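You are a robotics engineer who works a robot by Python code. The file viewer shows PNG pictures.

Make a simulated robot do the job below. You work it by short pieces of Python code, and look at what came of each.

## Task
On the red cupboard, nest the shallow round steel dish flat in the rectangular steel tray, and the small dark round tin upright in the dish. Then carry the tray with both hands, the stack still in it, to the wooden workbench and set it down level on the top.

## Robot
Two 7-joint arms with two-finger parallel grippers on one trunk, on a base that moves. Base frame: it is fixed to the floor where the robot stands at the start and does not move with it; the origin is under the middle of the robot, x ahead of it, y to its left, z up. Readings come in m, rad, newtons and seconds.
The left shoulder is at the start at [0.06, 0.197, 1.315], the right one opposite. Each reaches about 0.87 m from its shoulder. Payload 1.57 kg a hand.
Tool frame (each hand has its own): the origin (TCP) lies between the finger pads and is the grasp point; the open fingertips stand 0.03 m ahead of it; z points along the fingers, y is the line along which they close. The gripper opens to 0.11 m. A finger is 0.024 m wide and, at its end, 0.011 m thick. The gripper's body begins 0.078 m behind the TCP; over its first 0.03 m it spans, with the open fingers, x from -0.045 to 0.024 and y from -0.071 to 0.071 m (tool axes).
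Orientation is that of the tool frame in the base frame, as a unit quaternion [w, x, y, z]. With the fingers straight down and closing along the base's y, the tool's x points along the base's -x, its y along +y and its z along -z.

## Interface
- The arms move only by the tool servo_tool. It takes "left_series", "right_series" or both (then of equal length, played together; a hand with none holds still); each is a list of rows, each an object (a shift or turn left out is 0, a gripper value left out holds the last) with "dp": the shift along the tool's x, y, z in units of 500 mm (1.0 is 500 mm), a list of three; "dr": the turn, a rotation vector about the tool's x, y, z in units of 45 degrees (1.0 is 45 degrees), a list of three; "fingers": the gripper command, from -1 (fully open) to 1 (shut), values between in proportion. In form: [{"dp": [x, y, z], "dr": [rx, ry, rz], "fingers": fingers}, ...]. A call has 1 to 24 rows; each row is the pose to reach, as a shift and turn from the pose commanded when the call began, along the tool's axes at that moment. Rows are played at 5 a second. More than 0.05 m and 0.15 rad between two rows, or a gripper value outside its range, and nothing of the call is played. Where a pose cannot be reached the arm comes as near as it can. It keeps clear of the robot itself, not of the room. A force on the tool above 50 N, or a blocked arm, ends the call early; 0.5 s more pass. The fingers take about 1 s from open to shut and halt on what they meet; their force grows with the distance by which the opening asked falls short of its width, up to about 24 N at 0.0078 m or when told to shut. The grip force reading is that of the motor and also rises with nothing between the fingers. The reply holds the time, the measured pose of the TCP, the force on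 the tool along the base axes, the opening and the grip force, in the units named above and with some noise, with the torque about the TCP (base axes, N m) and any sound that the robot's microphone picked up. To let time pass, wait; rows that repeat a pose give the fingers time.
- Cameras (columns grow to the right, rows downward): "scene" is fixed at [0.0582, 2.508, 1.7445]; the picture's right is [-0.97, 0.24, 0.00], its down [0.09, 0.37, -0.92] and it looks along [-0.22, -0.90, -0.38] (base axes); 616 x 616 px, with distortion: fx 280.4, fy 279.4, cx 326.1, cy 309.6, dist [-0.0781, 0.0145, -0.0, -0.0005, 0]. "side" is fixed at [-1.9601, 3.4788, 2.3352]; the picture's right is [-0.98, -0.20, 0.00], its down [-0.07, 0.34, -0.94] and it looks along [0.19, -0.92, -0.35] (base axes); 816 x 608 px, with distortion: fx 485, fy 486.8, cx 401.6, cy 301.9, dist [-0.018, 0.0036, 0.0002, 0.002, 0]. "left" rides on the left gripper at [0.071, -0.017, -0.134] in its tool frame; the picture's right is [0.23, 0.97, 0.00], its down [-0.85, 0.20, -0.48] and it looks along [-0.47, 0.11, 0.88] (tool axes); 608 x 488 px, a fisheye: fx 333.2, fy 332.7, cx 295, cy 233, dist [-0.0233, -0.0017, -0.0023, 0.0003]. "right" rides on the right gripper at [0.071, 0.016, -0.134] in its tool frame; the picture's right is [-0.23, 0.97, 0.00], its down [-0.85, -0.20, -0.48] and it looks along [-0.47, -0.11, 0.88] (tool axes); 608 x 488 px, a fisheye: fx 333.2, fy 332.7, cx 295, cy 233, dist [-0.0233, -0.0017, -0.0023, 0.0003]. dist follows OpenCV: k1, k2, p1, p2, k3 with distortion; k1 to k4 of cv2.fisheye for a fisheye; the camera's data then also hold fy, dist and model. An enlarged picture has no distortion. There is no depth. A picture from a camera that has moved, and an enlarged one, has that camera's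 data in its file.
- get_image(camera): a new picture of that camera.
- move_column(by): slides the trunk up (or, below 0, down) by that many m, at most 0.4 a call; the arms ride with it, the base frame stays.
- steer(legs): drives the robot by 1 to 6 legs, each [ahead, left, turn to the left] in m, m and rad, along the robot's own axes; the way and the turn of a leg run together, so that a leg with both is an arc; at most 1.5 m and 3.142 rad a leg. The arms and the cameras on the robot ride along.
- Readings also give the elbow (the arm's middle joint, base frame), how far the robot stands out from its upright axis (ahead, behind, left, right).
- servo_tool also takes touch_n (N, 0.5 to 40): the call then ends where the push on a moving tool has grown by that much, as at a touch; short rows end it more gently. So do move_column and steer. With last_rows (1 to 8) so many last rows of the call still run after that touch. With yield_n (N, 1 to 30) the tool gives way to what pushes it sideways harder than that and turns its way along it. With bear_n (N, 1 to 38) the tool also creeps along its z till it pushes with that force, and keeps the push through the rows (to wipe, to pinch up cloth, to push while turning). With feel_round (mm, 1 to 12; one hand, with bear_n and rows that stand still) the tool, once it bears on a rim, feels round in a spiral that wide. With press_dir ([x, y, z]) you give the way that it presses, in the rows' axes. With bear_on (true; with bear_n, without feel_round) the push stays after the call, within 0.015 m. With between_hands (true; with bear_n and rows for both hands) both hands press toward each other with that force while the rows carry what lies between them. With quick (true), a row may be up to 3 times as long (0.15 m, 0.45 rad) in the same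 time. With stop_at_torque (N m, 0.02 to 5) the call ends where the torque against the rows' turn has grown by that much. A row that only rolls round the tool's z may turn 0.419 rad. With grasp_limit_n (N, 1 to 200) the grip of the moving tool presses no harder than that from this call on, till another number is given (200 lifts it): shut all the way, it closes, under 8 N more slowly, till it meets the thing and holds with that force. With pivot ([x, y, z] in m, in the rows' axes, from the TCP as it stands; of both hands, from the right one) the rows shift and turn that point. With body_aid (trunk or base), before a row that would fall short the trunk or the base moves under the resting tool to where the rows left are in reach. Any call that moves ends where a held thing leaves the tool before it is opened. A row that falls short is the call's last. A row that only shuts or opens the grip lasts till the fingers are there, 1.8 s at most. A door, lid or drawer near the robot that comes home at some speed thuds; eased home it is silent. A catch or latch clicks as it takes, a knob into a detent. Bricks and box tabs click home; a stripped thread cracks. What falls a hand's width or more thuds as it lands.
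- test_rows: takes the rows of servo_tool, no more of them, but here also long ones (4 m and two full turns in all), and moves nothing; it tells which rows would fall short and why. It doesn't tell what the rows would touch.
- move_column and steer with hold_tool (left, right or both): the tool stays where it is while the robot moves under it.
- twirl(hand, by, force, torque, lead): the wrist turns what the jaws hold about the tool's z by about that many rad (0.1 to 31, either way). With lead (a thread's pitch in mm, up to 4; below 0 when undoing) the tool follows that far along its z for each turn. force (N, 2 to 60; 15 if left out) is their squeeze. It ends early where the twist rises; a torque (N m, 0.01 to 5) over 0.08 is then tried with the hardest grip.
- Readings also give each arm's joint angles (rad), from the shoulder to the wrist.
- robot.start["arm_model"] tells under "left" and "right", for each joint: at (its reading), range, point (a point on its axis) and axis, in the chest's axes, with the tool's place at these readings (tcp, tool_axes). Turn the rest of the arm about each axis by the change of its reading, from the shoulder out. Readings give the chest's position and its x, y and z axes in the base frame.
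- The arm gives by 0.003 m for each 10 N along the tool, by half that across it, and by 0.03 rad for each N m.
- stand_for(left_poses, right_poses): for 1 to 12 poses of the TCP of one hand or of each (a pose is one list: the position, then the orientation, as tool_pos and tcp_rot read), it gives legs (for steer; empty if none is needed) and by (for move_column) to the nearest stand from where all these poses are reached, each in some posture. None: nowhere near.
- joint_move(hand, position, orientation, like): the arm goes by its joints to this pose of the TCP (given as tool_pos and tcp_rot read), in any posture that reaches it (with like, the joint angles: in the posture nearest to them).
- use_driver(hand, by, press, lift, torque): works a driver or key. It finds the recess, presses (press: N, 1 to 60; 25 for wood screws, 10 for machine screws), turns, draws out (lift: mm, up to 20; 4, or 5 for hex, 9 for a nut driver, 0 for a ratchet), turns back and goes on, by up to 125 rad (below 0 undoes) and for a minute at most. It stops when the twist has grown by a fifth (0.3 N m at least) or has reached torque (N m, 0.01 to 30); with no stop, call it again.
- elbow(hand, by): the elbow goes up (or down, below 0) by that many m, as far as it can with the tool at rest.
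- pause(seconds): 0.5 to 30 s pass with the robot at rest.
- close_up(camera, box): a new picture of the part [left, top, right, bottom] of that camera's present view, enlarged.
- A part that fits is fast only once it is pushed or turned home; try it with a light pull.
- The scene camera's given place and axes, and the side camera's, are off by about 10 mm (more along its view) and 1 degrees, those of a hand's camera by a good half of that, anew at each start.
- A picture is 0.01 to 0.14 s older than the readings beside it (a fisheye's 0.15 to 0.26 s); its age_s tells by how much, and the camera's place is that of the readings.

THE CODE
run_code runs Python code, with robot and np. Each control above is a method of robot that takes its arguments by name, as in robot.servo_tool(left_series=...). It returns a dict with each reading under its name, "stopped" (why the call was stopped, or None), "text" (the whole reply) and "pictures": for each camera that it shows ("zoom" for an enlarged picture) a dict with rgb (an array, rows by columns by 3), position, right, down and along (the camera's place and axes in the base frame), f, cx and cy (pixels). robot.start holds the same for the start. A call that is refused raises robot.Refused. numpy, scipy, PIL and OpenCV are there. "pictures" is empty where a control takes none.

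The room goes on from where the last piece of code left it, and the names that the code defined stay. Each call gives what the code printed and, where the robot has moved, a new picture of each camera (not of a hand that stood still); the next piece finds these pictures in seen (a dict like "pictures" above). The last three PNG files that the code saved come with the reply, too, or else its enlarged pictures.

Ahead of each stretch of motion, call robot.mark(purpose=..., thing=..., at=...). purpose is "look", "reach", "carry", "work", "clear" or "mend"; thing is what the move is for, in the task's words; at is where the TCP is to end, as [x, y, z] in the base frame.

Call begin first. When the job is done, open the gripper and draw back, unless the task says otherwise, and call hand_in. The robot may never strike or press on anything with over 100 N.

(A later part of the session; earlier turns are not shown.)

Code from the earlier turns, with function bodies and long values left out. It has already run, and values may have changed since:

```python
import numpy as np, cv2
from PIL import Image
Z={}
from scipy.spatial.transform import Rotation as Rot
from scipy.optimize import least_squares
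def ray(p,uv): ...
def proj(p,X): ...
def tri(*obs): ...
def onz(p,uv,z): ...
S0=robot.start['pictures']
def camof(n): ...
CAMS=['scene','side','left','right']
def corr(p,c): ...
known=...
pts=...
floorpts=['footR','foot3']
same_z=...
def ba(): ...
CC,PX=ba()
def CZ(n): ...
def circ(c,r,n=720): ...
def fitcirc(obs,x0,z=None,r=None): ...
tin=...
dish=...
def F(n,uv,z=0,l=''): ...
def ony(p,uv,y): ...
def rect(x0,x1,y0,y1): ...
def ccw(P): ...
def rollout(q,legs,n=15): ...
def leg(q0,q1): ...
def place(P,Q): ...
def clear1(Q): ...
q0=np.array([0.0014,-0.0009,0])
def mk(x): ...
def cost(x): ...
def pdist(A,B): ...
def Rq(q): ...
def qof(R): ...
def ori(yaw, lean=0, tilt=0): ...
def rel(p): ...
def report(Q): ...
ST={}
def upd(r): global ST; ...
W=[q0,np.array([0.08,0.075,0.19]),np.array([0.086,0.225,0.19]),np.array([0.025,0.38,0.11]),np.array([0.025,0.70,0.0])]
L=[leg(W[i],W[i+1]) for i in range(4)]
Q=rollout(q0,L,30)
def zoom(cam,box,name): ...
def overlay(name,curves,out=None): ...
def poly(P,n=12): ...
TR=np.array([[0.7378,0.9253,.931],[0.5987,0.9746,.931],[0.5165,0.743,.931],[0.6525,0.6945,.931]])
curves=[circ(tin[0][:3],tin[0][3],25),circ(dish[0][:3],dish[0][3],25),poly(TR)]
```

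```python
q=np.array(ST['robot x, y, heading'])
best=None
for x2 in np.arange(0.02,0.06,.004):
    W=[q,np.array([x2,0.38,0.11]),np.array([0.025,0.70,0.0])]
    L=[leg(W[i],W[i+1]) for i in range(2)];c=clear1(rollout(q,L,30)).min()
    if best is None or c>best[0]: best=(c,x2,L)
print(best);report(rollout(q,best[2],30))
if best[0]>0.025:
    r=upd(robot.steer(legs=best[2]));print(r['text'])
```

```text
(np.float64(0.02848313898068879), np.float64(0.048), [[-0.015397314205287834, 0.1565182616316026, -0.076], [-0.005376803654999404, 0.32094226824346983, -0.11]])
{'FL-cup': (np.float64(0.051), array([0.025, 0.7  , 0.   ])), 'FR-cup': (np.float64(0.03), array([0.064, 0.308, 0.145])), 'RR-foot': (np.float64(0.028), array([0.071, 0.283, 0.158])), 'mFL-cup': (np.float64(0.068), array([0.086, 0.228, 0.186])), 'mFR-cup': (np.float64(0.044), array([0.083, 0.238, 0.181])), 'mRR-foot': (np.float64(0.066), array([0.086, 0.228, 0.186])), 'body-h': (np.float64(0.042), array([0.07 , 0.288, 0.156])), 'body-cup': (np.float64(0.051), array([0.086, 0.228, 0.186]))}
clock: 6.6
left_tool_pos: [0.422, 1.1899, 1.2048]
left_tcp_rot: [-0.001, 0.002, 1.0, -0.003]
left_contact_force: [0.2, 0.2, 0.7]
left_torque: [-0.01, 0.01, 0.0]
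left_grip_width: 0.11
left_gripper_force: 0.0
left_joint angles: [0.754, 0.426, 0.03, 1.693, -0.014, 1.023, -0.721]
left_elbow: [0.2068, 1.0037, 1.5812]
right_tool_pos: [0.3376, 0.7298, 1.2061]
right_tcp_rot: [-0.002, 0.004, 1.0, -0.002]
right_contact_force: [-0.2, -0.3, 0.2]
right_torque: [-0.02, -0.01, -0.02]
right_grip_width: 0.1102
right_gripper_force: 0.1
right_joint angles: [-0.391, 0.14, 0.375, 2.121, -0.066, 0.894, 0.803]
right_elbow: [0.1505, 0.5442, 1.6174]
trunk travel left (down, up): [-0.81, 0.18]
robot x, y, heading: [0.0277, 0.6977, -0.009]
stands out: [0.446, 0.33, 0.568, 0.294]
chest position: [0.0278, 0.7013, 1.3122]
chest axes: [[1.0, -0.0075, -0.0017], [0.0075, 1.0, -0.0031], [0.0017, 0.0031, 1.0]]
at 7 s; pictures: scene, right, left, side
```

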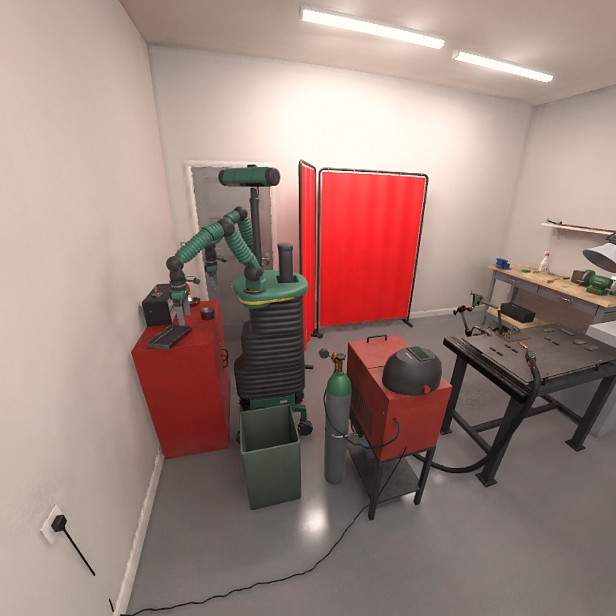

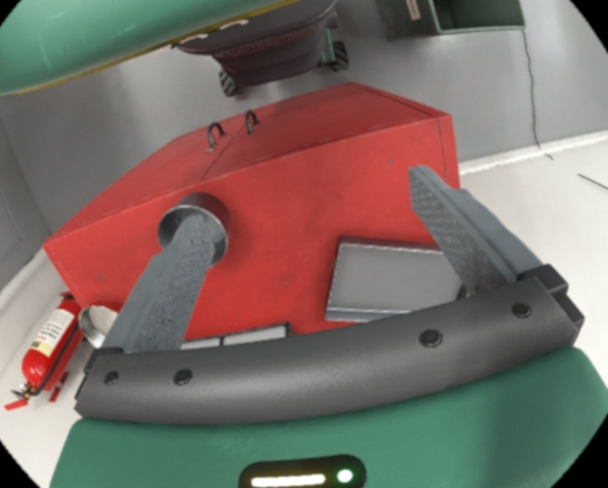

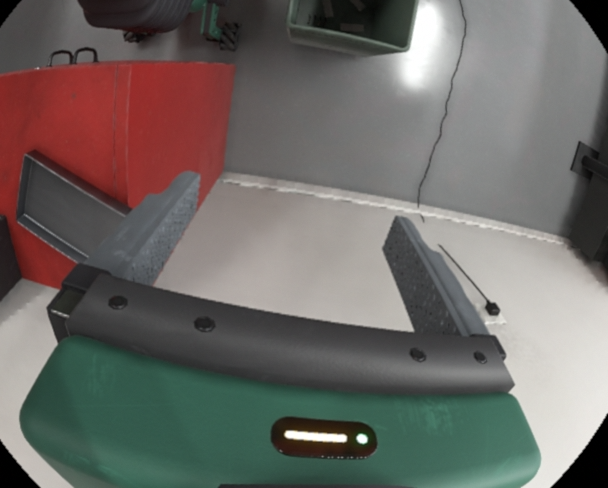

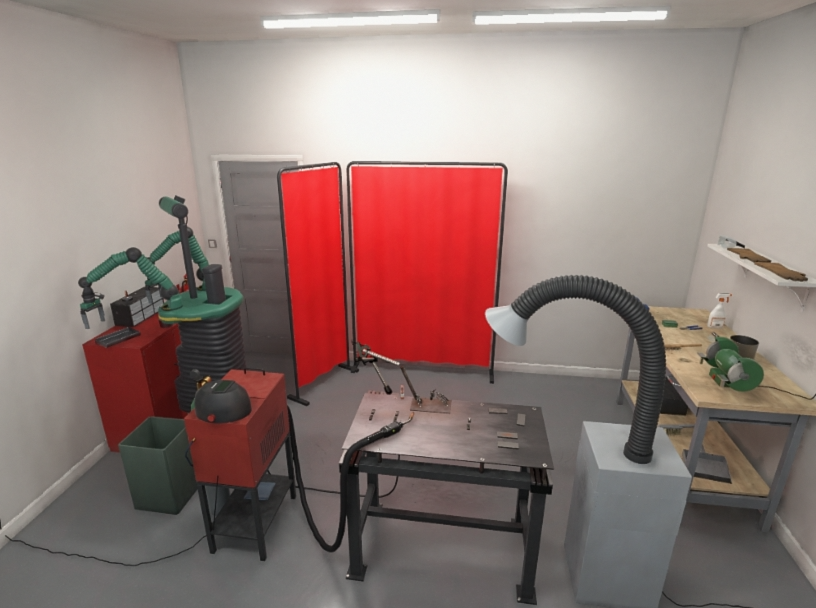

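```python
Z['r_full2']=seen['right'];Z['l_full2']=seen['left']
zoom('right',[280,100,510,330],'r4');overlay('r4',curves)
zoom('left',[5,50,225,280],'l6');overlay('l6',curves)
zoom('right',[35,130,265,360],'r5');overlay('r5',curves)
for n in ['r_full2','r4','r5','l_full2','l6','l_full1','l4','l5']: print(n,Z[n]['position'],Z[n]['along'],Z[n]['age_s'])
for i in range(3):
    g=robot.get_image(camera='right');p=g['pictures']['right'];print(p['position'],p['along'],p['age_s'],g['text'])
```

```text
r_full2 [0.2659 0.7483 1.3394] [ 0.4623 -0.1142 -0.8793] 0.233
r4 [0.2659 0.7483 1.3394] [ 0.4623 -0.1142 -0.8793] 0.233
r5 [0.2659 0.7483 1.3394] [ 0.4623 -0.1142 -0.8793] 0.233
l_full2 [0.3508 1.1751 1.3404] [ 0.464   0.1016 -0.88  ] 0.261
l6 [0.3508 1.1751 1.3404] [ 0.464   0.1016 -0.88  ] 0.261
l_full1 [0.3134 0.759  1.3392] [ 0.4348  0.1892 -0.8805] 0.259
l4 [0.3134 0.759  1.3392] [ 0.4348  0.1892 -0.8805] 0.259
l5 [0.3134 0.759  1.3392] [ 0.4348  0.1892 -0.8805] 0.259
[0.2659 0.7483 1.3394] [ 0.4623 -0.1142 -0.8793] 0.233 taken
[0.2659 0.7483 1.3394] [ 0.4623 -0.1142 -0.8793] 0.233 taken
[0.2659 0.7483 1.3394] [ 0.4623 -0.1142 -0.8793] 0.233 taken
at 7 s; pictures: r4.png, l6.png, r5.png
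```

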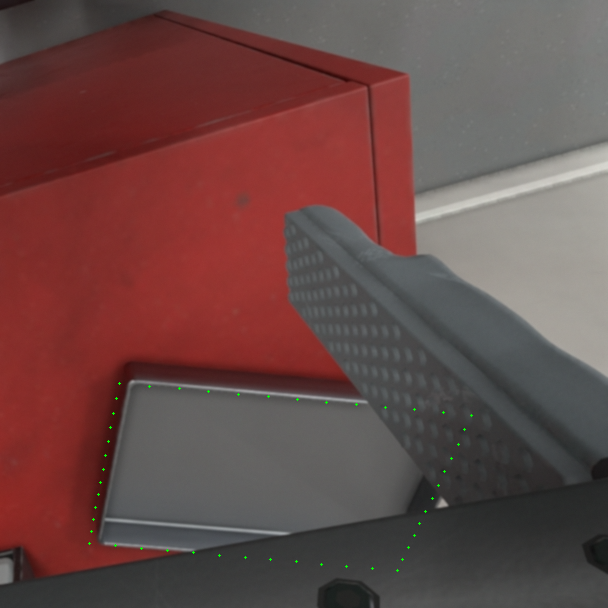

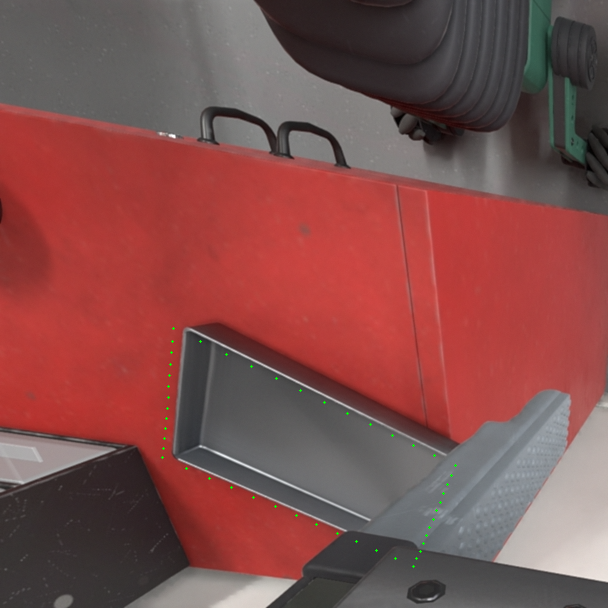

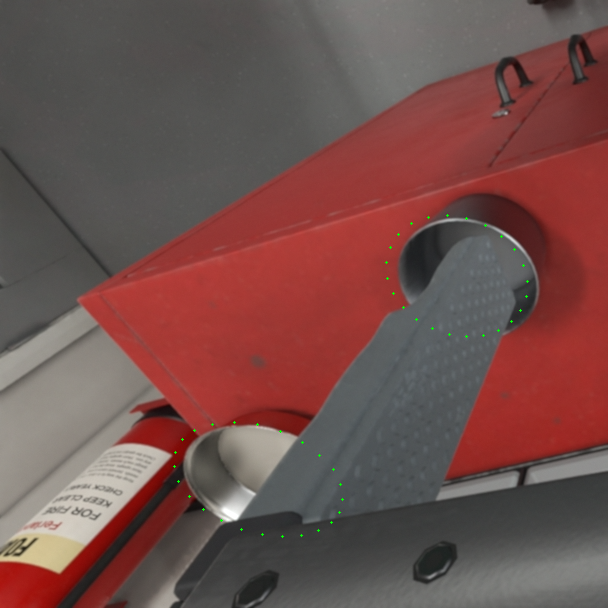

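```python
zoom('right',[170,195,240,265],'r6');zoom('right',[390,150,460,220],'r7');zoom('left',[160,155,230,225],'l7');zoom('left',[365,200,435,270],'l8')
def tool_pts(hand,P): return np.array(ST[hand+'_tool_pos'])+Rq(ST[hand+'_tcp_rot']).apply(P)
ims=[]
for n in ['r6','r7','l7','l8']:
    h=camof(n);p=Z[n];im=p['rgb'].copy()
    T=tool_pts(h,[[sx*.012,sy*.055,.03] for sx in(1,-1) for sy in(1,-1)])
    for uv in proj(p,T): cv2.circle(im,tuple(int(a) for a in uv),3,(0,255,0),-1)
    for uv in proj(CZ(n),T): cv2.circle(im,tuple(int(a) for a in uv),3,(255,255,0),-1)
    ims.append(im)
import os
for n in ['r6','r7','l7','l8']: os.remove(n+'.png')
Image.fromarray(np.vstack([np.hstack(ims[:2]),np.hstack(ims[2:])])).save('tips.png')
```

```text
at 7 s; pictures: tips.png
```

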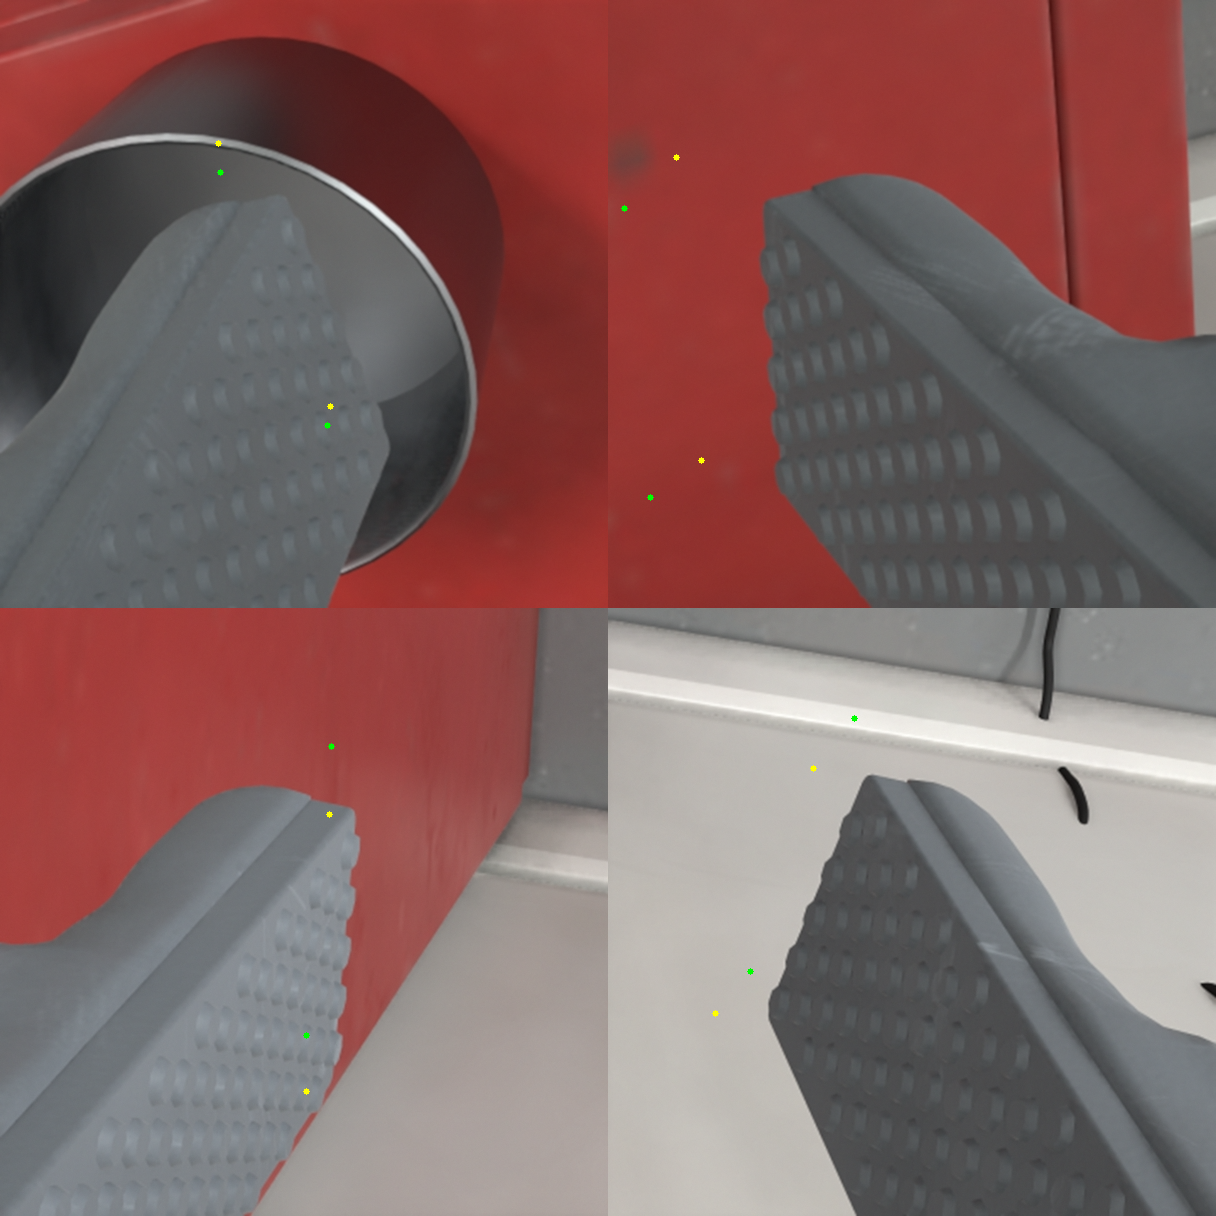

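```python
def Rcam(p):
    U,_,Vt=np.linalg.svd(np.stack([p['right'],p['down'],p['along']],1));return U@Vt
for h in('left','right'):
    for st,p in((robot.start,S0[h]),(ST,Z[h[0]+'_full2'])):
        R=Rq(st[h+'_tcp_rot']);print(h,R.inv().apply(p['position']-st[h+'_tool_pos']),(R.inv().as_matrix()@Rcam(p)).T.ravel())
def nomcam(p,h):
    q=dict(p);s=1 if h=='left' else -1
    a=np.array([-.4665,.1082*s,.878]);a/=np.linalg.norm(a);rr=np.array([a[1],-a[0],0]);rr/=np.linalg.norm(rr)
    q['position']=np.array([.071,-.0165*s,-.134]);q['right']=rr;q['along']=a;q['down']=np.cross(a,rr);return q
print(nomcam(Z['r6'],'right')['down'],nomcam(Z['r6'],'right')['right'])
tips=[('r6',1,-1,(283,194)),('r6',-1,-1,(390,448)),('r7',1,1,(157,203)),('r7',-1,1,(171,487)),('l7',1,-1,(354,201)),('l7',-1,-1,(318,495)),('l8',1,1,(261,167)),('l8',-1,1,(163,408))]
grp={**{n:'l0' for n in['l1','l2','l3','left']},**{n:'r0' for n in['r1','r2','right']},**{n:'l1' for n in['l4','l5','l_full1']},**{n:'r1' for n in['r3','r_full1']},**{n:'l2' for n in['l6','l7','l8','l_full2']},**{n:'r2' for n in['r4','r5','r6','r7','r_full2']}}
pts['st1']=[('l2',(324,180)),('r4',(243,200)),('l6',(305,230))]
pts['st2']=[('l3',(361,303)),('r5',(258,361)),('r_full1',(295,201)),('sc8',(388,264)),('si8',(531,304))]
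pts['st3']=[('l5',(148,414)),('r5',(503,396)),('l3',(585,376)),('sc8',(158,408)),('si8',(113,440))]
pts['cFL']+=[('r4',(409,75)),('l6',(427,190)),('l_full1',(398,162))]
pts['cFR']+=[('r5',(79,298)),('r_full1',(209,141))]
pts['tC']+=[('l4',(229,119)),('r4',(127,380)),('l6',(184,328))]
pts['tD']+=[('l4',(61,301)),('r4',(99,544)),('l6',(173,458))]
pts['tB']+=[('l4',(569,394))]
pts['lock']+=[('l5',(588,163)),('r5',(501,114)),('l6',(167,134))]
pts['doorgap']+=[('r5',(491,166))]
pts['bBFL']+=[('l6',(137,446)),('r4',(22,547))]
circs={'tin':([.44,.556,.962,.0496],[('sc8',[(321,334),(516,309),(450,287),(380,357),(370,297),(460,346)]),('si8',[(190,401),(417,367),(340,344),(260,423),(250,359),(360,405)]),('l1',[(133,350),(462,335),(300,189),(295,503)]),('l5',[(166,285),(470,375),(272,172),(362,485)]),('r5',[(398,270),(539,285),(460,218)])]),
'dish':([.606,.284,.944,.074],[('sc8',[(66,218),(331,181),(240,154),(150,242),(130,170),(260,227)]),('si8',[(206,218),(522,175),(420,144),(300,249),(290,165),(440,227)]),('l3',[(179,430),(265,362),(205,379),(403,490),(380,532)]),('r1',[(76,402),(85,376)]),('r3',[(83,300),(538,310),(308,122),(312,489)]),('r5',[(184,465),(232,425),(215,515)])])}
def ba2(verbose=True):
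    names=list(pts);gs=sorted(set(grp.values()));cn=list(circs)
    X0=np.array([tri(*[(CZ(a),b) for a,b in pts[n]])[0] for n in names])
    n1=26;n2=n1+6*len(gs);n3=n2+4*len(cn)
    # rays in camera axes, once
    def loc(a,uv): return np.atleast_2d(ray(Z[a],uv))@Rcam(Z[a])
    def wt(a,d): return Z[a]['f']/d[0,2]**(1.5 if 'model' not in Z[a] else 0)
    RC={a:Rcam(Z[a]) for a in Z}
    O=[(i,a,loc(a,uv)) for i,n in enumerate(names) for a,uv in pts[n]]
    KN=[(np.array(K),a,loc(a,uv)) for K,ob in known for a,uv in ob]
    CO=[(i,a,loc(a,uv)) for i,n in enumerate(cn) for a,uv in circs[n][1]]
    TP=[(a,sx,sy,loc(a,uv),nomcam(Z[a],camof(a))) for a,sx,sy,uv in tips]
    def res(x,vb=False):
        C={c:x[6*i:6*i+6] for i,c in enumerate(CAMS)};G=dict(zip(gs,x[n1:n2].reshape(-1,6)));K=x[n2:n3].reshape(-1,4);X=x[n3:].reshape(-1,3);r=[];cache={}
        RM={c:Rot.from_rotvec(C[c][:3]).as_matrix() for c in C};GM={g:Rot.from_rotvec(G[g][:3]).as_matrix() for g in G}
        def P(a):
            if a not in cache:
                c=camof(a);R=RC[a]@RM[c];o=Z[a]['position']+RC[a]@C[c][3:]
                if a in grp: R=GM[grp[a]]@R;o=o+G[grp[a]][3:]
                cache[a]=(R,o)
            return cache[a]
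        def e(R,o,Xi,a,d):
            v=(Xi-o)@R;return (v/np.linalg.norm(v)-d[0])*min(wt(a,d),1200 if a[0] in 'lr' else 3000)
        for c in CAMS:
            s=1 if c in('scene','side') else 0.55
            r+=[C[c][:3]/(0.012*s),C[c][3:]/(np.array([.007,.007,.014])*s)]
        for g in gs: r+=[G[g][:3]/0.0025,G[g][3:]/(0.002 if g[1:] in '01' else 0.001)]
        r.append((x[24:26]-[.0115,.0295])/0.0005)
        for a,sx,sy,d,q in TP:
            c=camof(a);R0=Rcam(q);ee=e(R0@RM[c],q['position']+R0@C[c][3:],np.array([sx*x[24],sy*.0552,x[25]]),a,d);r.append(ee/2)
            if vb: print('tip',a,ee)
        for Kp,a,d in KN: r.append(e(*P(a),Kp,a,d)/2.5)
        for i,a,d in O:
            ee=e(*P(a),X[i],a,d);r.append(ee/1.5)
            if vb and np.linalg.norm(ee)>2.5: print(names[i],a,ee)
        for i,a,d in CO:
            R,o=P(a);w=d@R.T;Y=o+w*((K[i,2]-o[2])/w[:,2])[:,None];v=Y-K[i,:3];rad=np.linalg.norm(v,axis=1);Pc=K[i,:3]+v/rad[:,None]*K[i,3]
            t=np.cross([0,0,1],v);nn=np.cross(t,w);nn/=np.linalg.norm(nn,axis=1,keepdims=True)
            ee=((Pc-o)*nn).sum(1)/np.linalg.norm(Pc-o,axis=1)*min(wt(a,d),1200 if a[0] in 'lr' else 3000);r.append(ee/1.5)
            if vb: print(cn[i],a,np.round(ee,1))
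        r.append(np.array([X[names.index(n)][2]/.005 for n in floorpts]))
        for g in same_z:
            z=np.array([X[names.index(n)][2] for n in g]);r.append((z-z.mean())/0.001)
        return np.concatenate(r)
    x0=np.r_[np.concatenate([CC[c] for c in CAMS]),.0115,.0295,np.zeros(6*len(gs)),np.concatenate([circs[n][0] for n in cn]),X0.ravel()]
    s=least_squares(res,x0,loss='soft_l1',x_scale=0.01,max_nfev=30);x=s.x;res(x,verbose)
    print('pad',x[24:26]);print(dict(zip(gs,x[n1:n2].reshape(-1,6))))
    return {c:x[6*i:6*i+6] for i,c in enumerate(CAMS)},dict(zip(names,x[n3:].reshape(-1,3))),dict(zip(cn,x[n2:n3].reshape(-1,4)))
same_z[0]+=['st1','st2','st3']
CC,PX,KK=ba2()
print(CC);print(KK);print({k:PX[k] for k in['tA','tB','tC','tD','cFL','cFR','st1','benchNF','bTFR']})
```

```text
left [ 0.0705 -0.0169 -0.1344] [ 0.2258  0.9742 -0.0009 -0.855   0.1977 -0.4795 -0.4669  0.109   0.8775]
left [ 0.0714 -0.0159 -0.1354] [ 0.2244  0.9745 -0.0018 -0.8562  0.1963 -0.4779 -0.4653  0.1088  0.8784]
right [ 0.0725  0.0171 -0.1333] [-0.224   0.9746  0.0009 -0.8566 -0.1964 -0.4772 -0.4649 -0.1077  0.8788]
right [ 0.0724  0.0174 -0.1331] [-0.2252  0.9743 -0.001  -0.8552 -0.1982 -0.4789 -0.4668 -0.107   0.8779]
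[-0.8552 -0.1984 -0.4788] [-0.2259  0.9741  0.    ]
tip r6 [ 0.2542 -0.4915  0.0453]
tip r6 [ 0.3384 -0.9393  0.1327]
tip r7 [-1.8261 -1.1325  0.4253]
tip r7 [ 1.1727  3.4573 -0.1606]
tip l7 [-1.7686  2.2977 -0.1038]
tip l7 [ 4.3379 -7.658   0.8985]
tip l8 [ 0.1176 -0.027  -0.0383]
tip l8 [-0.7797  0.437   0.1875]
cFL l_full1 [1.3548 2.1693 0.036 ]
tC r4 [ 2.6705  1.5819 -0.4199]
bBFL si1 [-0.0631  2.5328 -0.1664]
doorgap r5 [-3.2407  0.6496 -0.8201]
st3 l5 [  1.3224 132.2019  35.5013]
st3 r5 [-29.1564   0.1029  -8.486 ]
st3 l3 [-0.0053 85.2667  1.969 ]
st3 sc8 [ 9.5046 -8.9744  4.9775]
st3 si8 [13.8126 -4.2444  7.2518]
tin sc8 [-0.2  1.4 -0.1 -0.   1.1 -0.8]
tin si8 [-0.1  0.3  0.3 -0.1  0.4 -0.5]
tin l1 [ 0.2 -0.8  0.5 -0.5]
tin l5 [-0.6  0.3 -1.8  0.4]
tin r5 [0.2 0.8 0.7]
dish sc8 [-1.3  0.5  0.   0.5  0.1  0.6]
dish si8 [-0.   0.8  0.4  0.5 -0.   0.2]
dish l3 [-0.6 -0.9 -0.7 -0.8  0.5]
dish r1 [ 0.7 -0. ]
dish r3 [ 0.3  0.4  0.  -0.1]
dish r5 [-0.1  0.3  1.8]
pad [0.0116 0.029 ]
{'l0': array([-0.0009,  0.001 , -0.0005, -0.0024,  0.0037,  0.0006]), 'l1': array([-0.0005, -0.0005,  0.0006,  0.0003, -0.0015,  0.0026]), 'l2': array([ 0.0008, -0.0003, -0.0007, -0.0002, -0.0002,  0.    ]), 'r0': array([ 0.0003, -0.0005,  0.0003,  0.0006,  0.0012, -0.0003]), 'r1': array([-0.0006, -0.0005, -0.0003,  0.0008, -0.001 ,  0.0001]), 'r2': array([-0.0008, -0.0004, -0.0005,  0.0001, -0.0006,  0.001 ])}
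{'scene': array([-0.0094,  0.0062, -0.0216,  0.0037, -0.0017, -0.0201]), 'side': array([ 0.0022,  0.0058,  0.0034,  0.0019,  0.0009, -0.0358]), 'left': array([ 0.0031, -0.0061,  0.0052,  0.0006, -0.003 , -0.0033]), 'right': array([-0.005 , -0.0038,  0.0089, -0.0059, -0.0034,  0.0068])}
{'tin': array([0.4405, 0.5532, 0.9586, 0.0498]), 'dish': array([0.6079, 0.2778, 0.9401, 0.0747])}
{'tA': array([0.7388, 0.9273, 0.9268]), 'tB': array([0.6003, 0.9776, 0.9268]), 'tC': array([0.5151, 0.7453, 0.9269]), 'tD': array([0.6538, 0.6963, 0.9274]), 'cFL': array([0.3674, 0.9411, 0.8958]), 'cFR': array([0.4039, 0.1917, 0.8962]), 'st1': array([0.4191, 0.8396, 0.8967]), 'benchNF': array([-3.1269,  0.9282,  0.8951]), 'bTFR': array([0.6892, 0.2289, 1.0766])}
at 7 s; pictures: none, as the robot has not moved
```

```python
pts['st3']=[('r5',(503,396)),('sc8',(158,408)),('si8',(113,440))]
del pts['st3'];same_z[0].remove('st3');tips.pop(5)
CC,PX,KK=ba2(False);print(CC,KK,PX['cFL'])
CMD={}
def sync(*hs):
    for h in hs or ('left','right'): CMD[h]=(np.array(ST[h+'_tool_pos']),Rq(ST[h+'_tcp_rot']))
sync()
def fcmd(w): return float(np.clip(1-2*w/0.11,-1,1))
def bez(P,s):
    P=[np.array(p,float) for p in P]
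    while len(P)>1: P=[(1-s)*a+s*b for a,b in zip(P[:-1],P[1:])]
    return P[0]
def ease(n):
    t=(np.arange(n)+.5)/n;v=np.minimum(1,np.minimum(t,1-t)/0.25+0.1);return np.cumsum(v)/v.sum()
def path(h,ctrl,R1,n,w=None,rspan=(0,1)):
    p0,R0=CMD[h];P=[p0]+list(ctrl);R1=R0 if R1 is None else R1
    u=np.linspace(0,1,200);X=np.array([bez(P,s) for s in u]);L=np.r_[0,np.cumsum(np.linalg.norm(np.diff(X,axis=0),axis=1))]+u*1e-9
    rv=(R0.inv()*R1).as_rotvec();w0=ST[h+'_grip_width'];out=[]
    for s in ease(n):
        a=np.clip((s-rspan[0])/(rspan[1]-rspan[0]),0,1)
        out.append((bez(P,np.interp(s*L[-1],L,u)),R0*Rot.from_rotvec(rv*a),None if w is None else w0+(w-w0)*min(1,a*1.3)))
    return out
def rows(h,poses):
    p0,R0=CMD[h];out=[]
    for p,R,w in poses:
        d={'dp':[float(a) for a in R0.inv().apply(p-p0)/0.5],'dr':[float(a) for a in (R0.inv()*R).as_rotvec()/(np.pi/4)]}
        if w is not None: d['fingers']=fcmd(w)
        out.append(d)
    return out
def test(**P): 
    r=robot.test_rows(**{h+'_series':rows(h,p) for h,p in P.items()});print(r['text']);return r
def play(P,**kw):
    r=upd(robot.servo_tool(**{h+'_series':rows(h,p) for h,p in P.items()},**kw))
    for h,p in P.items():
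        if r['stopped']: sync(h)
        else: CMD[h]=(np.array(p[-1][0]),p[-1][1])
        print(h,'err',np.array(ST[h+'_tool_pos'])-p[-1][0],(Rq(ST[h+'_tcp_rot'])*p[-1][1].inv()).as_rotvec())
    print(r['text']);return r
def dish_grasp(c,yaw,tilt=16,r=0.0743,dz=0.0065):
    R=ori(yaw,0,tilt);a=np.radians(yaw-90)
    return np.array([c[0]+r*np.cos(a),c[1]+r*np.sin(a),c[2]+dz]),R
g,Rg=dish_grasp(KK['dish'],-60)
pre=g-0.07*Rg.as_matrix()[:,2];print(g,pre)
P1=path('right',[g-0.2*Rg.as_matrix()[:,2]+[0,.05,0],pre],Rg,17,w=0.045)
test(right=P1+[(g,Rg,None)])
```

```text
pad [0.0115 0.029 ]
{'l0': array([-0.0001,  0.0015, -0.0006, -0.0021,  0.0035,  0.0002]), 'l1': array([-0.0006, -0.0007, -0.0009,  0.    , -0.0011,  0.0025]), 'l2': array([ 0.0011, -0.    , -0.0006, -0.0003, -0.0002, -0.    ]), 'r0': array([ 0.0004, -0.0006,  0.0004,  0.0006,  0.0011, -0.0002]), 'r1': array([-0.0006, -0.0006, -0.0004,  0.0009, -0.001 ,  0.0002]), 'r2': array([-0.001 , -0.0002, -0.0003,  0.0001, -0.0006,  0.0012])}
{'scene': array([-0.0097,  0.0057, -0.0222,  0.0049, -0.0027, -0.02  ]), 'side': array([ 0.002 ,  0.0054,  0.0029,  0.0034, -0.0006, -0.0347]), 'left': array([ 0.0045, -0.0061,  0.0049,  0.0004, -0.0026, -0.0036]), 'right': array([-0.004 , -0.0037,  0.0088, -0.0059, -0.0032,  0.0069])} {'tin': array([0.4402, 0.553 , 0.9586, 0.0498]), 'dish': array([0.6077, 0.2779, 0.94  , 0.0747])} [0.367  0.9408 0.8964]
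[0.5434 0.2407 0.9465] [0.5267 0.2311 1.0137]
every row is in reach
at 7 s; pictures: scene, side
```

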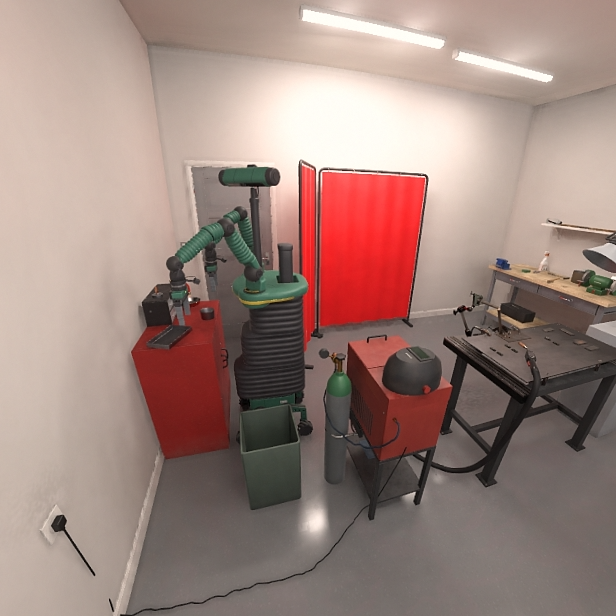

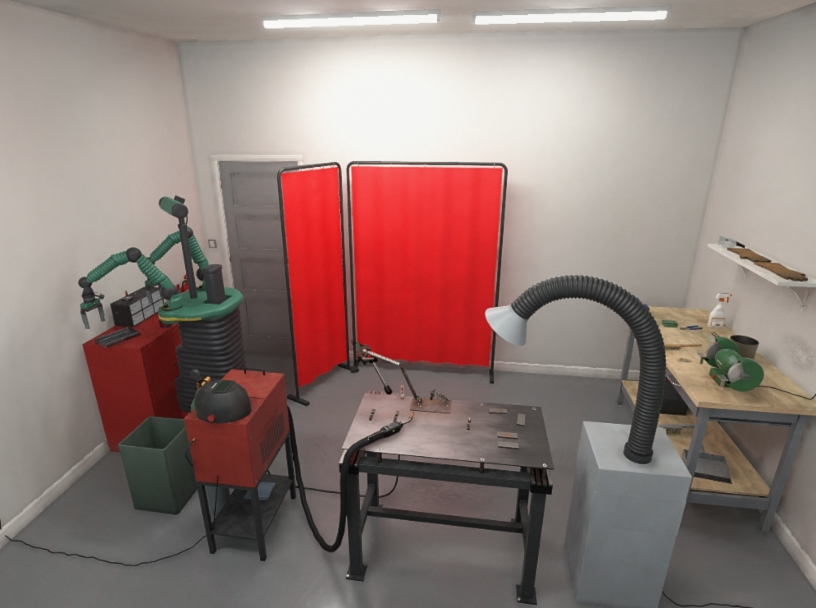

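```python
robot.mark(purpose='reach',thing='shallow round steel dish',at=[float(a) for a in g])
r=play({'right':P1})
curves=[circ(KK['tin'][:3],KK['tin'][3],25),circ(KK['dish'][:3],KK['dish'][3],37),poly([PX[k] for k in['tA','tB','tC','tD']])]
zoom('right',[220,100,500,380],'r8');overlay('r8',curves)
zoom('scene',[170,265,225,320],'sc11');overlay('sc11',curves+[tool_pts('right',[[sx*.012,sy*.0225,.03] for sx in(1,-1) for sy in(1,-1)])])
```

```text
right err [ 0.0001 -0.002   0.0013] [-0.0012 -0.0032  0.0048]
clock: 11.0
left_tool_pos: [0.4205, 1.1873, 1.2083]
left_tcp_rot: [-0.002, 0.004, 1.0, -0.001]
left_contact_force: [-0.9, 0.4, -0.4]
left_torque: [0.01, 0.01, 0.02]
left_grip_width: 0.11
left_gripper_force: 0.0
left_joint angles: [0.756, 0.424, 0.028, 1.696, -0.012, 1.023, -0.724]
left_elbow: [0.2058, 1.0019, 1.5844]
right_tool_pos: [0.5268, 0.2291, 1.015]
right_tcp_rot: [0.071, 0.493, 0.859, 0.121]
right_contact_force: [-0.1, -0.4, 0.7]
right_torque: [0.0, 0.02, 0.03]
right_grip_width: 0.0458
right_gripper_force: 0.0
right_joint angles: [0.625, 0.929, -0.058, 1.552, 0.546, 0.623, -0.065]
right_elbow: [0.3022, 0.3396, 1.4697]
right joints allow a turn about the tool's z of: [3.316, -4.014]
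trunk travel left (down, up): [-0.81, 0.18]
robot x, y, heading: [0.0277, 0.6972, -0.009]
stands out: [0.546, 0.329, 0.564, 0.553]
chest position: [0.0278, 0.6967, 1.3127]
chest axes: [[1.0, -0.0075, -0.0022], [0.0075, 1.0, 0.0001], [0.0022, -0.0001, 1.0]]
at 11 s; pictures: scene, right, left, side, r8.png, sc11.png
```

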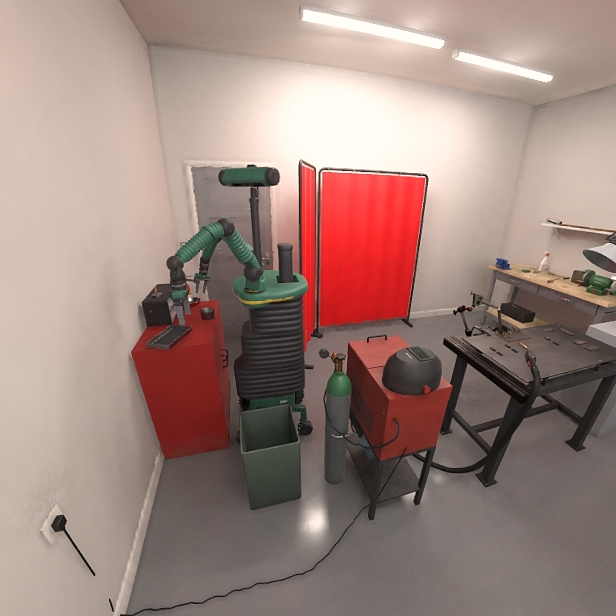

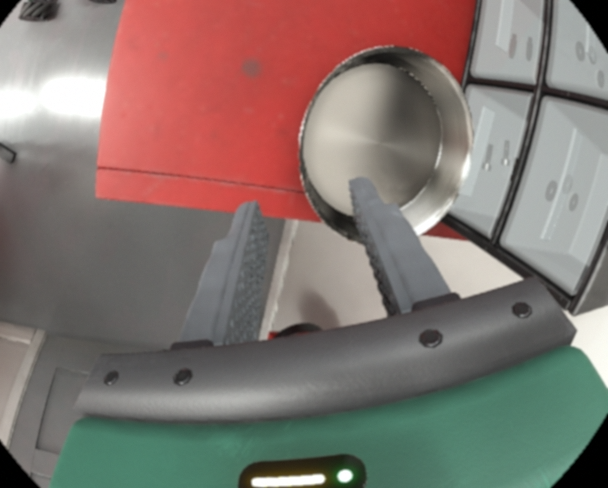

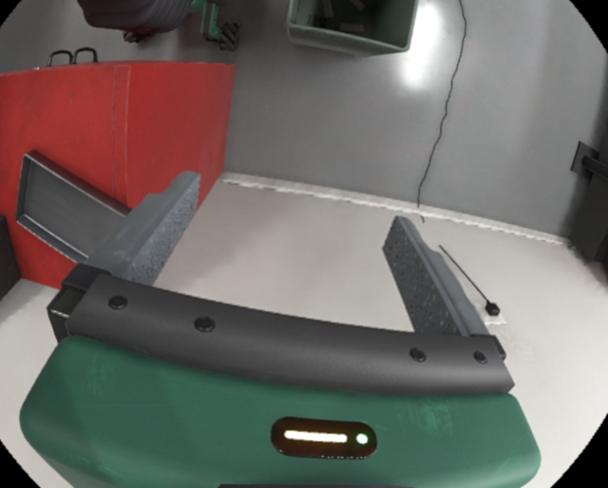

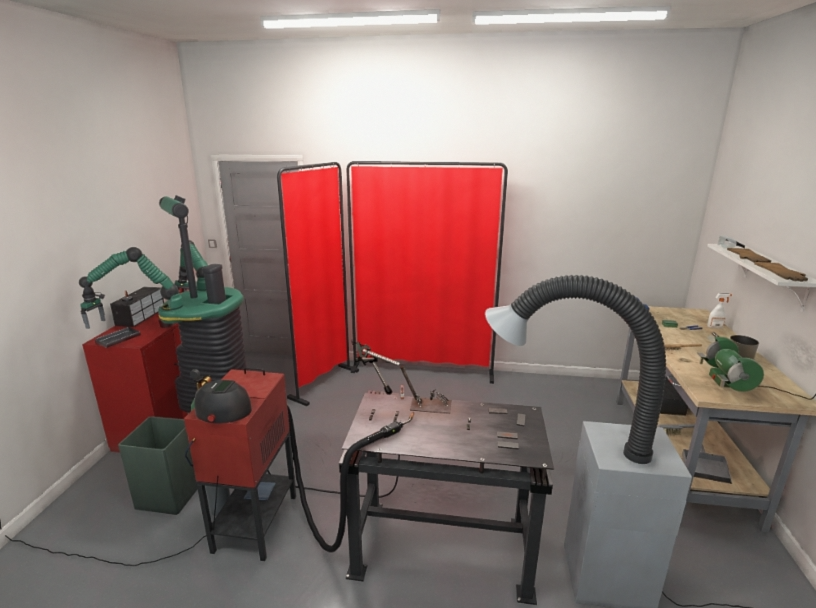

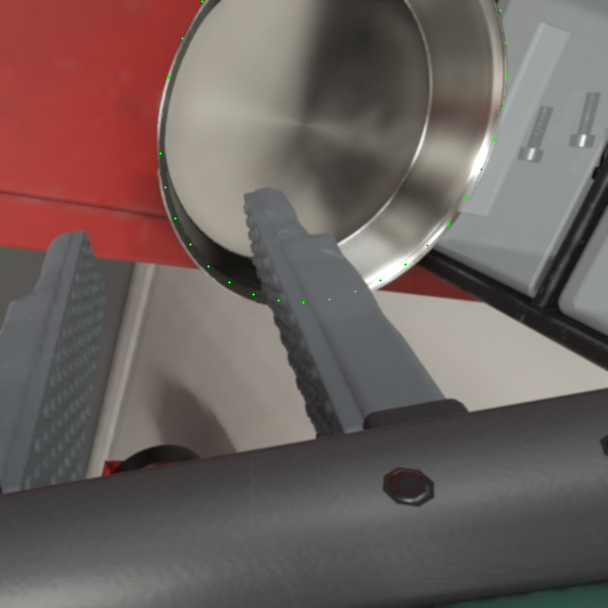

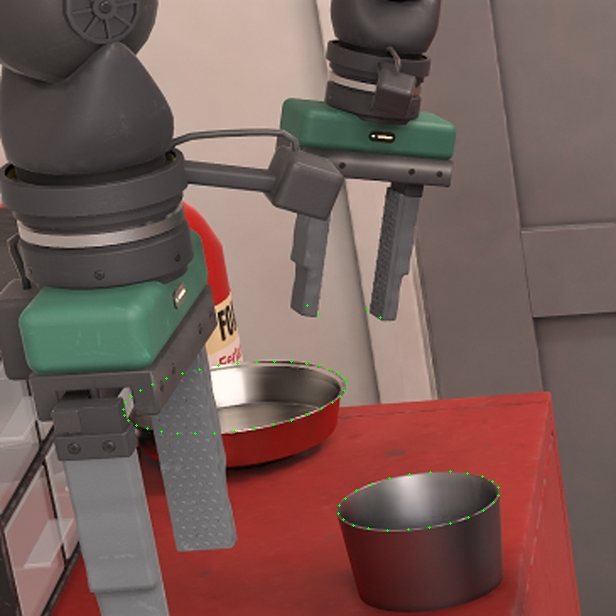

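```python
Z['r_full3']=seen['right']
zoom('right',[275,30,495,250],'r9')
zoom('scene',[140,318,196,356],'sc12');overlay('sc12',curves)
```

```text
at 11 s; pictures: r9.png, sc12.png
```

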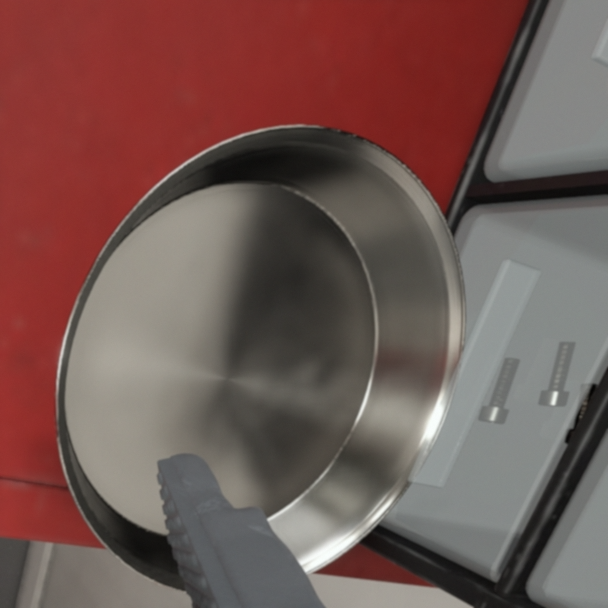

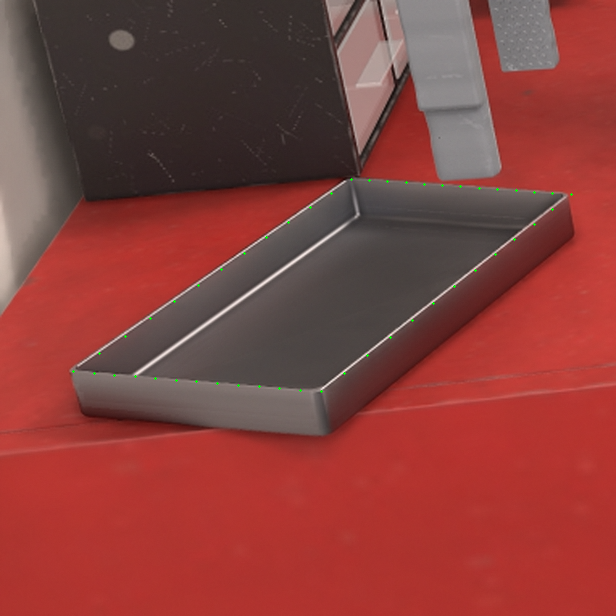

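```python
grp.update({'r8':'r3','r9':'r3','r_full3':'r3'})
circs['dish'][1].append(('r9',[(56,405),(466,310),(300,125),(411,484),(110,550)]))
pts['st2'].append(('r_full3',(251,68)));pts['cFR'].append(('r_full3',(96,197)))
T=tool_pts('right',[[.0115,.023,.029],[.0115,-.023,.029]])
known+= [(T[0],[('sc11',(318,316))]),(T[1],[('sc11',(381,319))])]
for k,uv in dict(tA=(71,371),tB=(320,391),tC=(570,194),tD=(351,178)).items(): pts[k].append(('sc12',uv))
for k,uv in dict(tA=(38,322),tB=(216,391),tC=(724,202),tD=(551,142)).items(): pts[k].append(('si9',uv))
circs['dfloor']=([.607,.278,.912,.06],[('r9',[(378,335),(255,182),(330,467),(330,218),(75,447),(130,519)]),('r3',[(133,255),(497,245),(320,409),(200,372),(440,372)]),('si8',[(280,228),(350,211),(440,204)]),('sc8',[(130,220),(200,206),(280,204)])])
circs['dbot']=([.607,.278,.91,.06],[('sc8',[(100,271),(170,283),(260,269),(318,236)]),('si8',[(250,285),(320,296),(430,281),(503,240)]),('r3',[(310,104)])])
CC,PX,KK=ba2(False);print(CC,KK,PX['cFL'],[PX[k] for k in['tA','tB','tC','tD']],sep='\n')
print(tri((CZ('r9'),(226,378)),(CZ('r3'),(317,266))))
print(np.linalg.norm(onz(CZ('r9'),[(449,300),(410,192)],KK['dish'][2]-.002)[:,:2]-KK['dish'][:2],axis=1))
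```

```text
pad [0.0115 0.0291]
{'l0': array([-0.    ,  0.0013, -0.0005, -0.0025,  0.0029,  0.0012]), 'l1': array([-0.0008, -0.0007, -0.0011,  0.    , -0.0015,  0.0028]), 'l2': array([ 0.0008, -0.0001, -0.0006, -0.0002, -0.0004,  0.    ]), 'r0': array([ 0.0011, -0.0006,  0.0003,  0.0002,  0.0007,  0.0003]), 'r1': array([-0.0013, -0.0014, -0.0007,  0.0008, -0.0018,  0.0008]), 'r2': array([-0.0014, -0.0004, -0.0003,  0.0001, -0.0009,  0.0016]), 'r3': array([ 0.0015,  0.0002,  0.0005,  0.0003,  0.0009, -0.0006])}
{'scene': array([-0.0089,  0.0054, -0.0218,  0.0046, -0.0018, -0.0171]), 'side': array([ 0.0026,  0.0055,  0.003 ,  0.0022,  0.0008, -0.0319]), 'left': array([ 0.0047, -0.0078,  0.0048,  0.0007, -0.0025, -0.0037]), 'right': array([-0.0041, -0.0056,  0.009 , -0.0055, -0.0033,  0.007 ])}
{'tin': array([0.44  , 0.5521, 0.9593, 0.0498]), 'dish': array([0.6079, 0.2763, 0.9408, 0.0748]), 'dfloor': array([0.6075, 0.2765, 0.9126, 0.0629]), 'dbot': array([0.6078, 0.2779, 0.91  , 0.0639])}
[0.367  0.9397 0.8969]
[array([0.7387, 0.9263, 0.9275]), array([0.5999, 0.976 , 0.9274]), array([0.5148, 0.7441, 0.9277]), array([0.6533, 0.6949, 0.9281])]
(array([0.633 , 0.2753, 0.87  ]), [0.001, 0.001])
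[0.07   0.0706]
at 11 s; pictures: none, as the robot has not moved
```

```python
g,Rg=dish_grasp(KK['dish'],-60,tilt=20.5,r=0.0736,dz=0.004)
sync('right')
P=path('right',[g],Rg,6,w=0.03)
r=play({'right':P})
print(g)
if not r['stopped'] and np.linalg.norm(ST['right_contact_force'])<3:
    r=play({'right':[(g,Rg,0.012),(g,Rg,0.0),(g,Rg,0.0)]})
```

```text
right err [ 0.0011  0.0022 -0.0002] [ 0.0047 -0.0001 -0.0022]
clock: 12.7
left_tool_pos: [0.4212, 1.1879, 1.2073]
left_tcp_rot: [-0.002, 0.004, 1.0, -0.001]
left_contact_force: [0.2, -0.4, 0.6]
left_torque: [-0.01, 0.0, 0.01]
left_grip_width: 0.11
left_gripper_force: 0.0
left_joint angles: [0.756, 0.426, 0.028, 1.695, -0.012, 1.023, -0.723]
left_elbow: [0.2067, 1.0018, 1.5831]
right_tool_pos: [0.5453, 0.2417, 0.9446]
right_tcp_rot: [0.088, 0.493, 0.851, 0.156]
right_contact_force: [0.1, 1.5, 0.9]
right_torque: [0.03, -0.06, 0.07]
right_grip_width: 0.0317
right_gripper_force: 0.7
right_joint angles: [0.7, 1.121, 0.059, 1.466, 0.614, 0.508, -0.169]
right_elbow: [0.3091, 0.3078, 1.4172]
right joints allow a turn about the tool's z of: [3.491, -4.014]
trunk travel left (down, up): [-0.81, 0.18]
robot x, y, heading: [0.0276, 0.6972, -0.009]
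stands out: [0.559, 0.329, 0.565, 0.548]
chest position: [0.0298, 0.6979, 1.3137]
chest axes: [[1.0, -0.0073, -0.0025], [0.0073, 1.0, -0.0005], [0.0025, 0.0004, 1.0]]
[0.5442 0.2395 0.9448]
right err [-0.0016  0.0026  0.0017] [ 0.0056 -0.0091  0.0062]
clock: 13.9
left_tool_pos: [0.4206, 1.189, 1.2061]
left_tcp_rot: [-0.002, 0.004, 1.0, -0.001]
left_contact_force: [0.2, -0.4, -0.3]
left_mean force: [-0.15, -0.31, 0.22]
left_torque: [0.02, -0.02, 0.01]
left_grip_width: 0.11
left_gripper_force: 0.0
left_joint angles: [0.756, 0.426, 0.028, 1.695, -0.012, 1.023, -0.723]
left_elbow: [0.2067, 1.0018, 1.5831]
right_tool_pos: [0.5426, 0.2421, 0.9465]
right_tcp_rot: [0.091, 0.489, 0.853, 0.159]
right_contact_force: [-3.2, 2.4, 3.2]
right_mean force: [-1.38, 1.86, 2.72]
right_torque: [0.08, -0.32, 0.24]
right_grip_width: 0.0103
right_gripper_force: 24.2
right_joint angles: [0.716, 1.121, 0.072, 1.471, 0.616, 0.501, -0.19]
right_elbow: [0.3064, 0.3066, 1.418]
right joints allow a turn about the tool's z of: [3.491, -4.014]
trunk travel left (down, up): [-0.81, 0.18]
robot x, y, heading: [0.0276, 0.6972, -0.009]
stands out: [0.553, 0.329, 0.565, 0.549]
chest position: [0.0265, 0.6984, 1.3137]
chest axes: [[1.0, -0.0075, -0.0012], [0.0075, 1.0, -0.0008], [0.0012, 0.0008, 1.0]]
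at 14 s; pictures: scene, right, side
```

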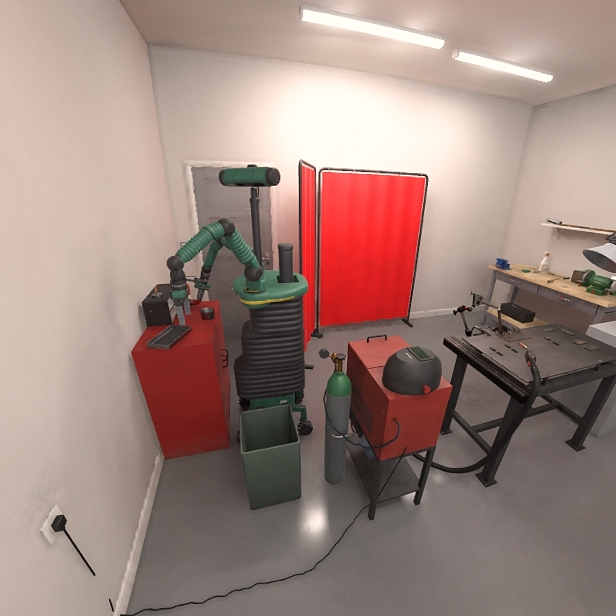

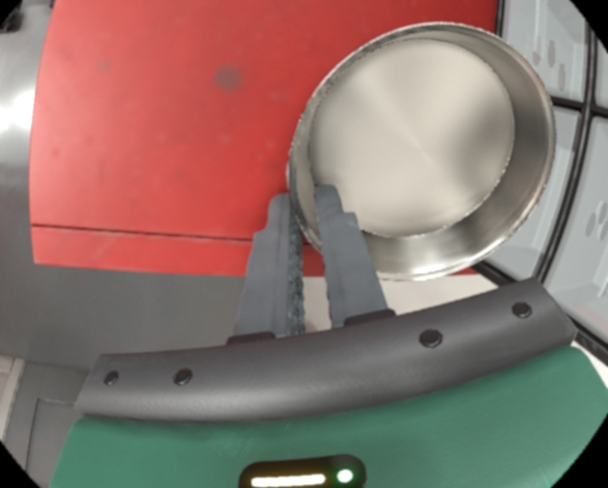

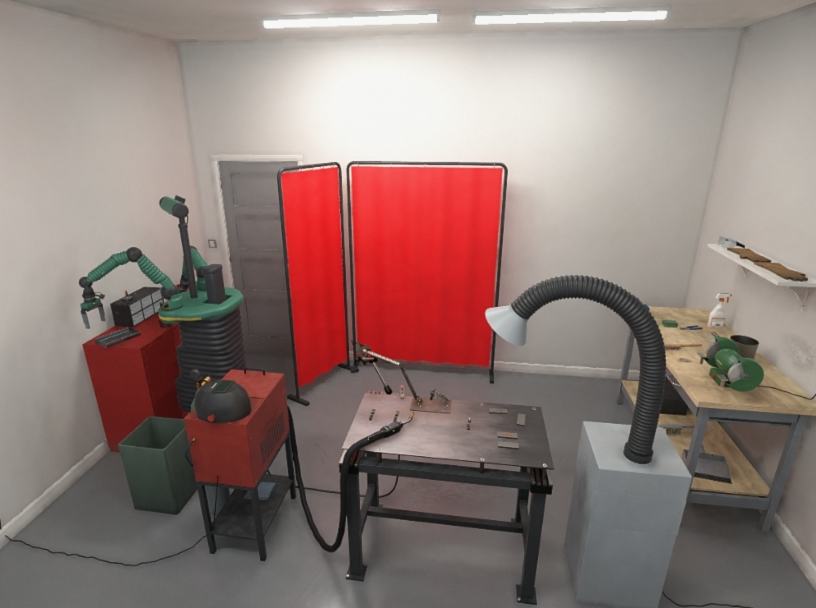

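```python
curves=[circ(KK['tin'][:3],KK['tin'][3],25),circ(KK['dish'][:3],KK['dish'][3],37),circ(KK['dfloor'][:3],KK['dfloor'][3],37),poly([PX[k] for k in['tA','tB','tC','tD']])]
Z['r_full4']=seen['right'];overlay('r_full4',curves)
zoom('scene',[176,282,212,318],'sc13');overlay('sc13',curves[:2])
zoom('right',[230,130,390,290],'r10')
```

```text
at 14 s; pictures: r_full4.png, sc13.png, r10.png
```

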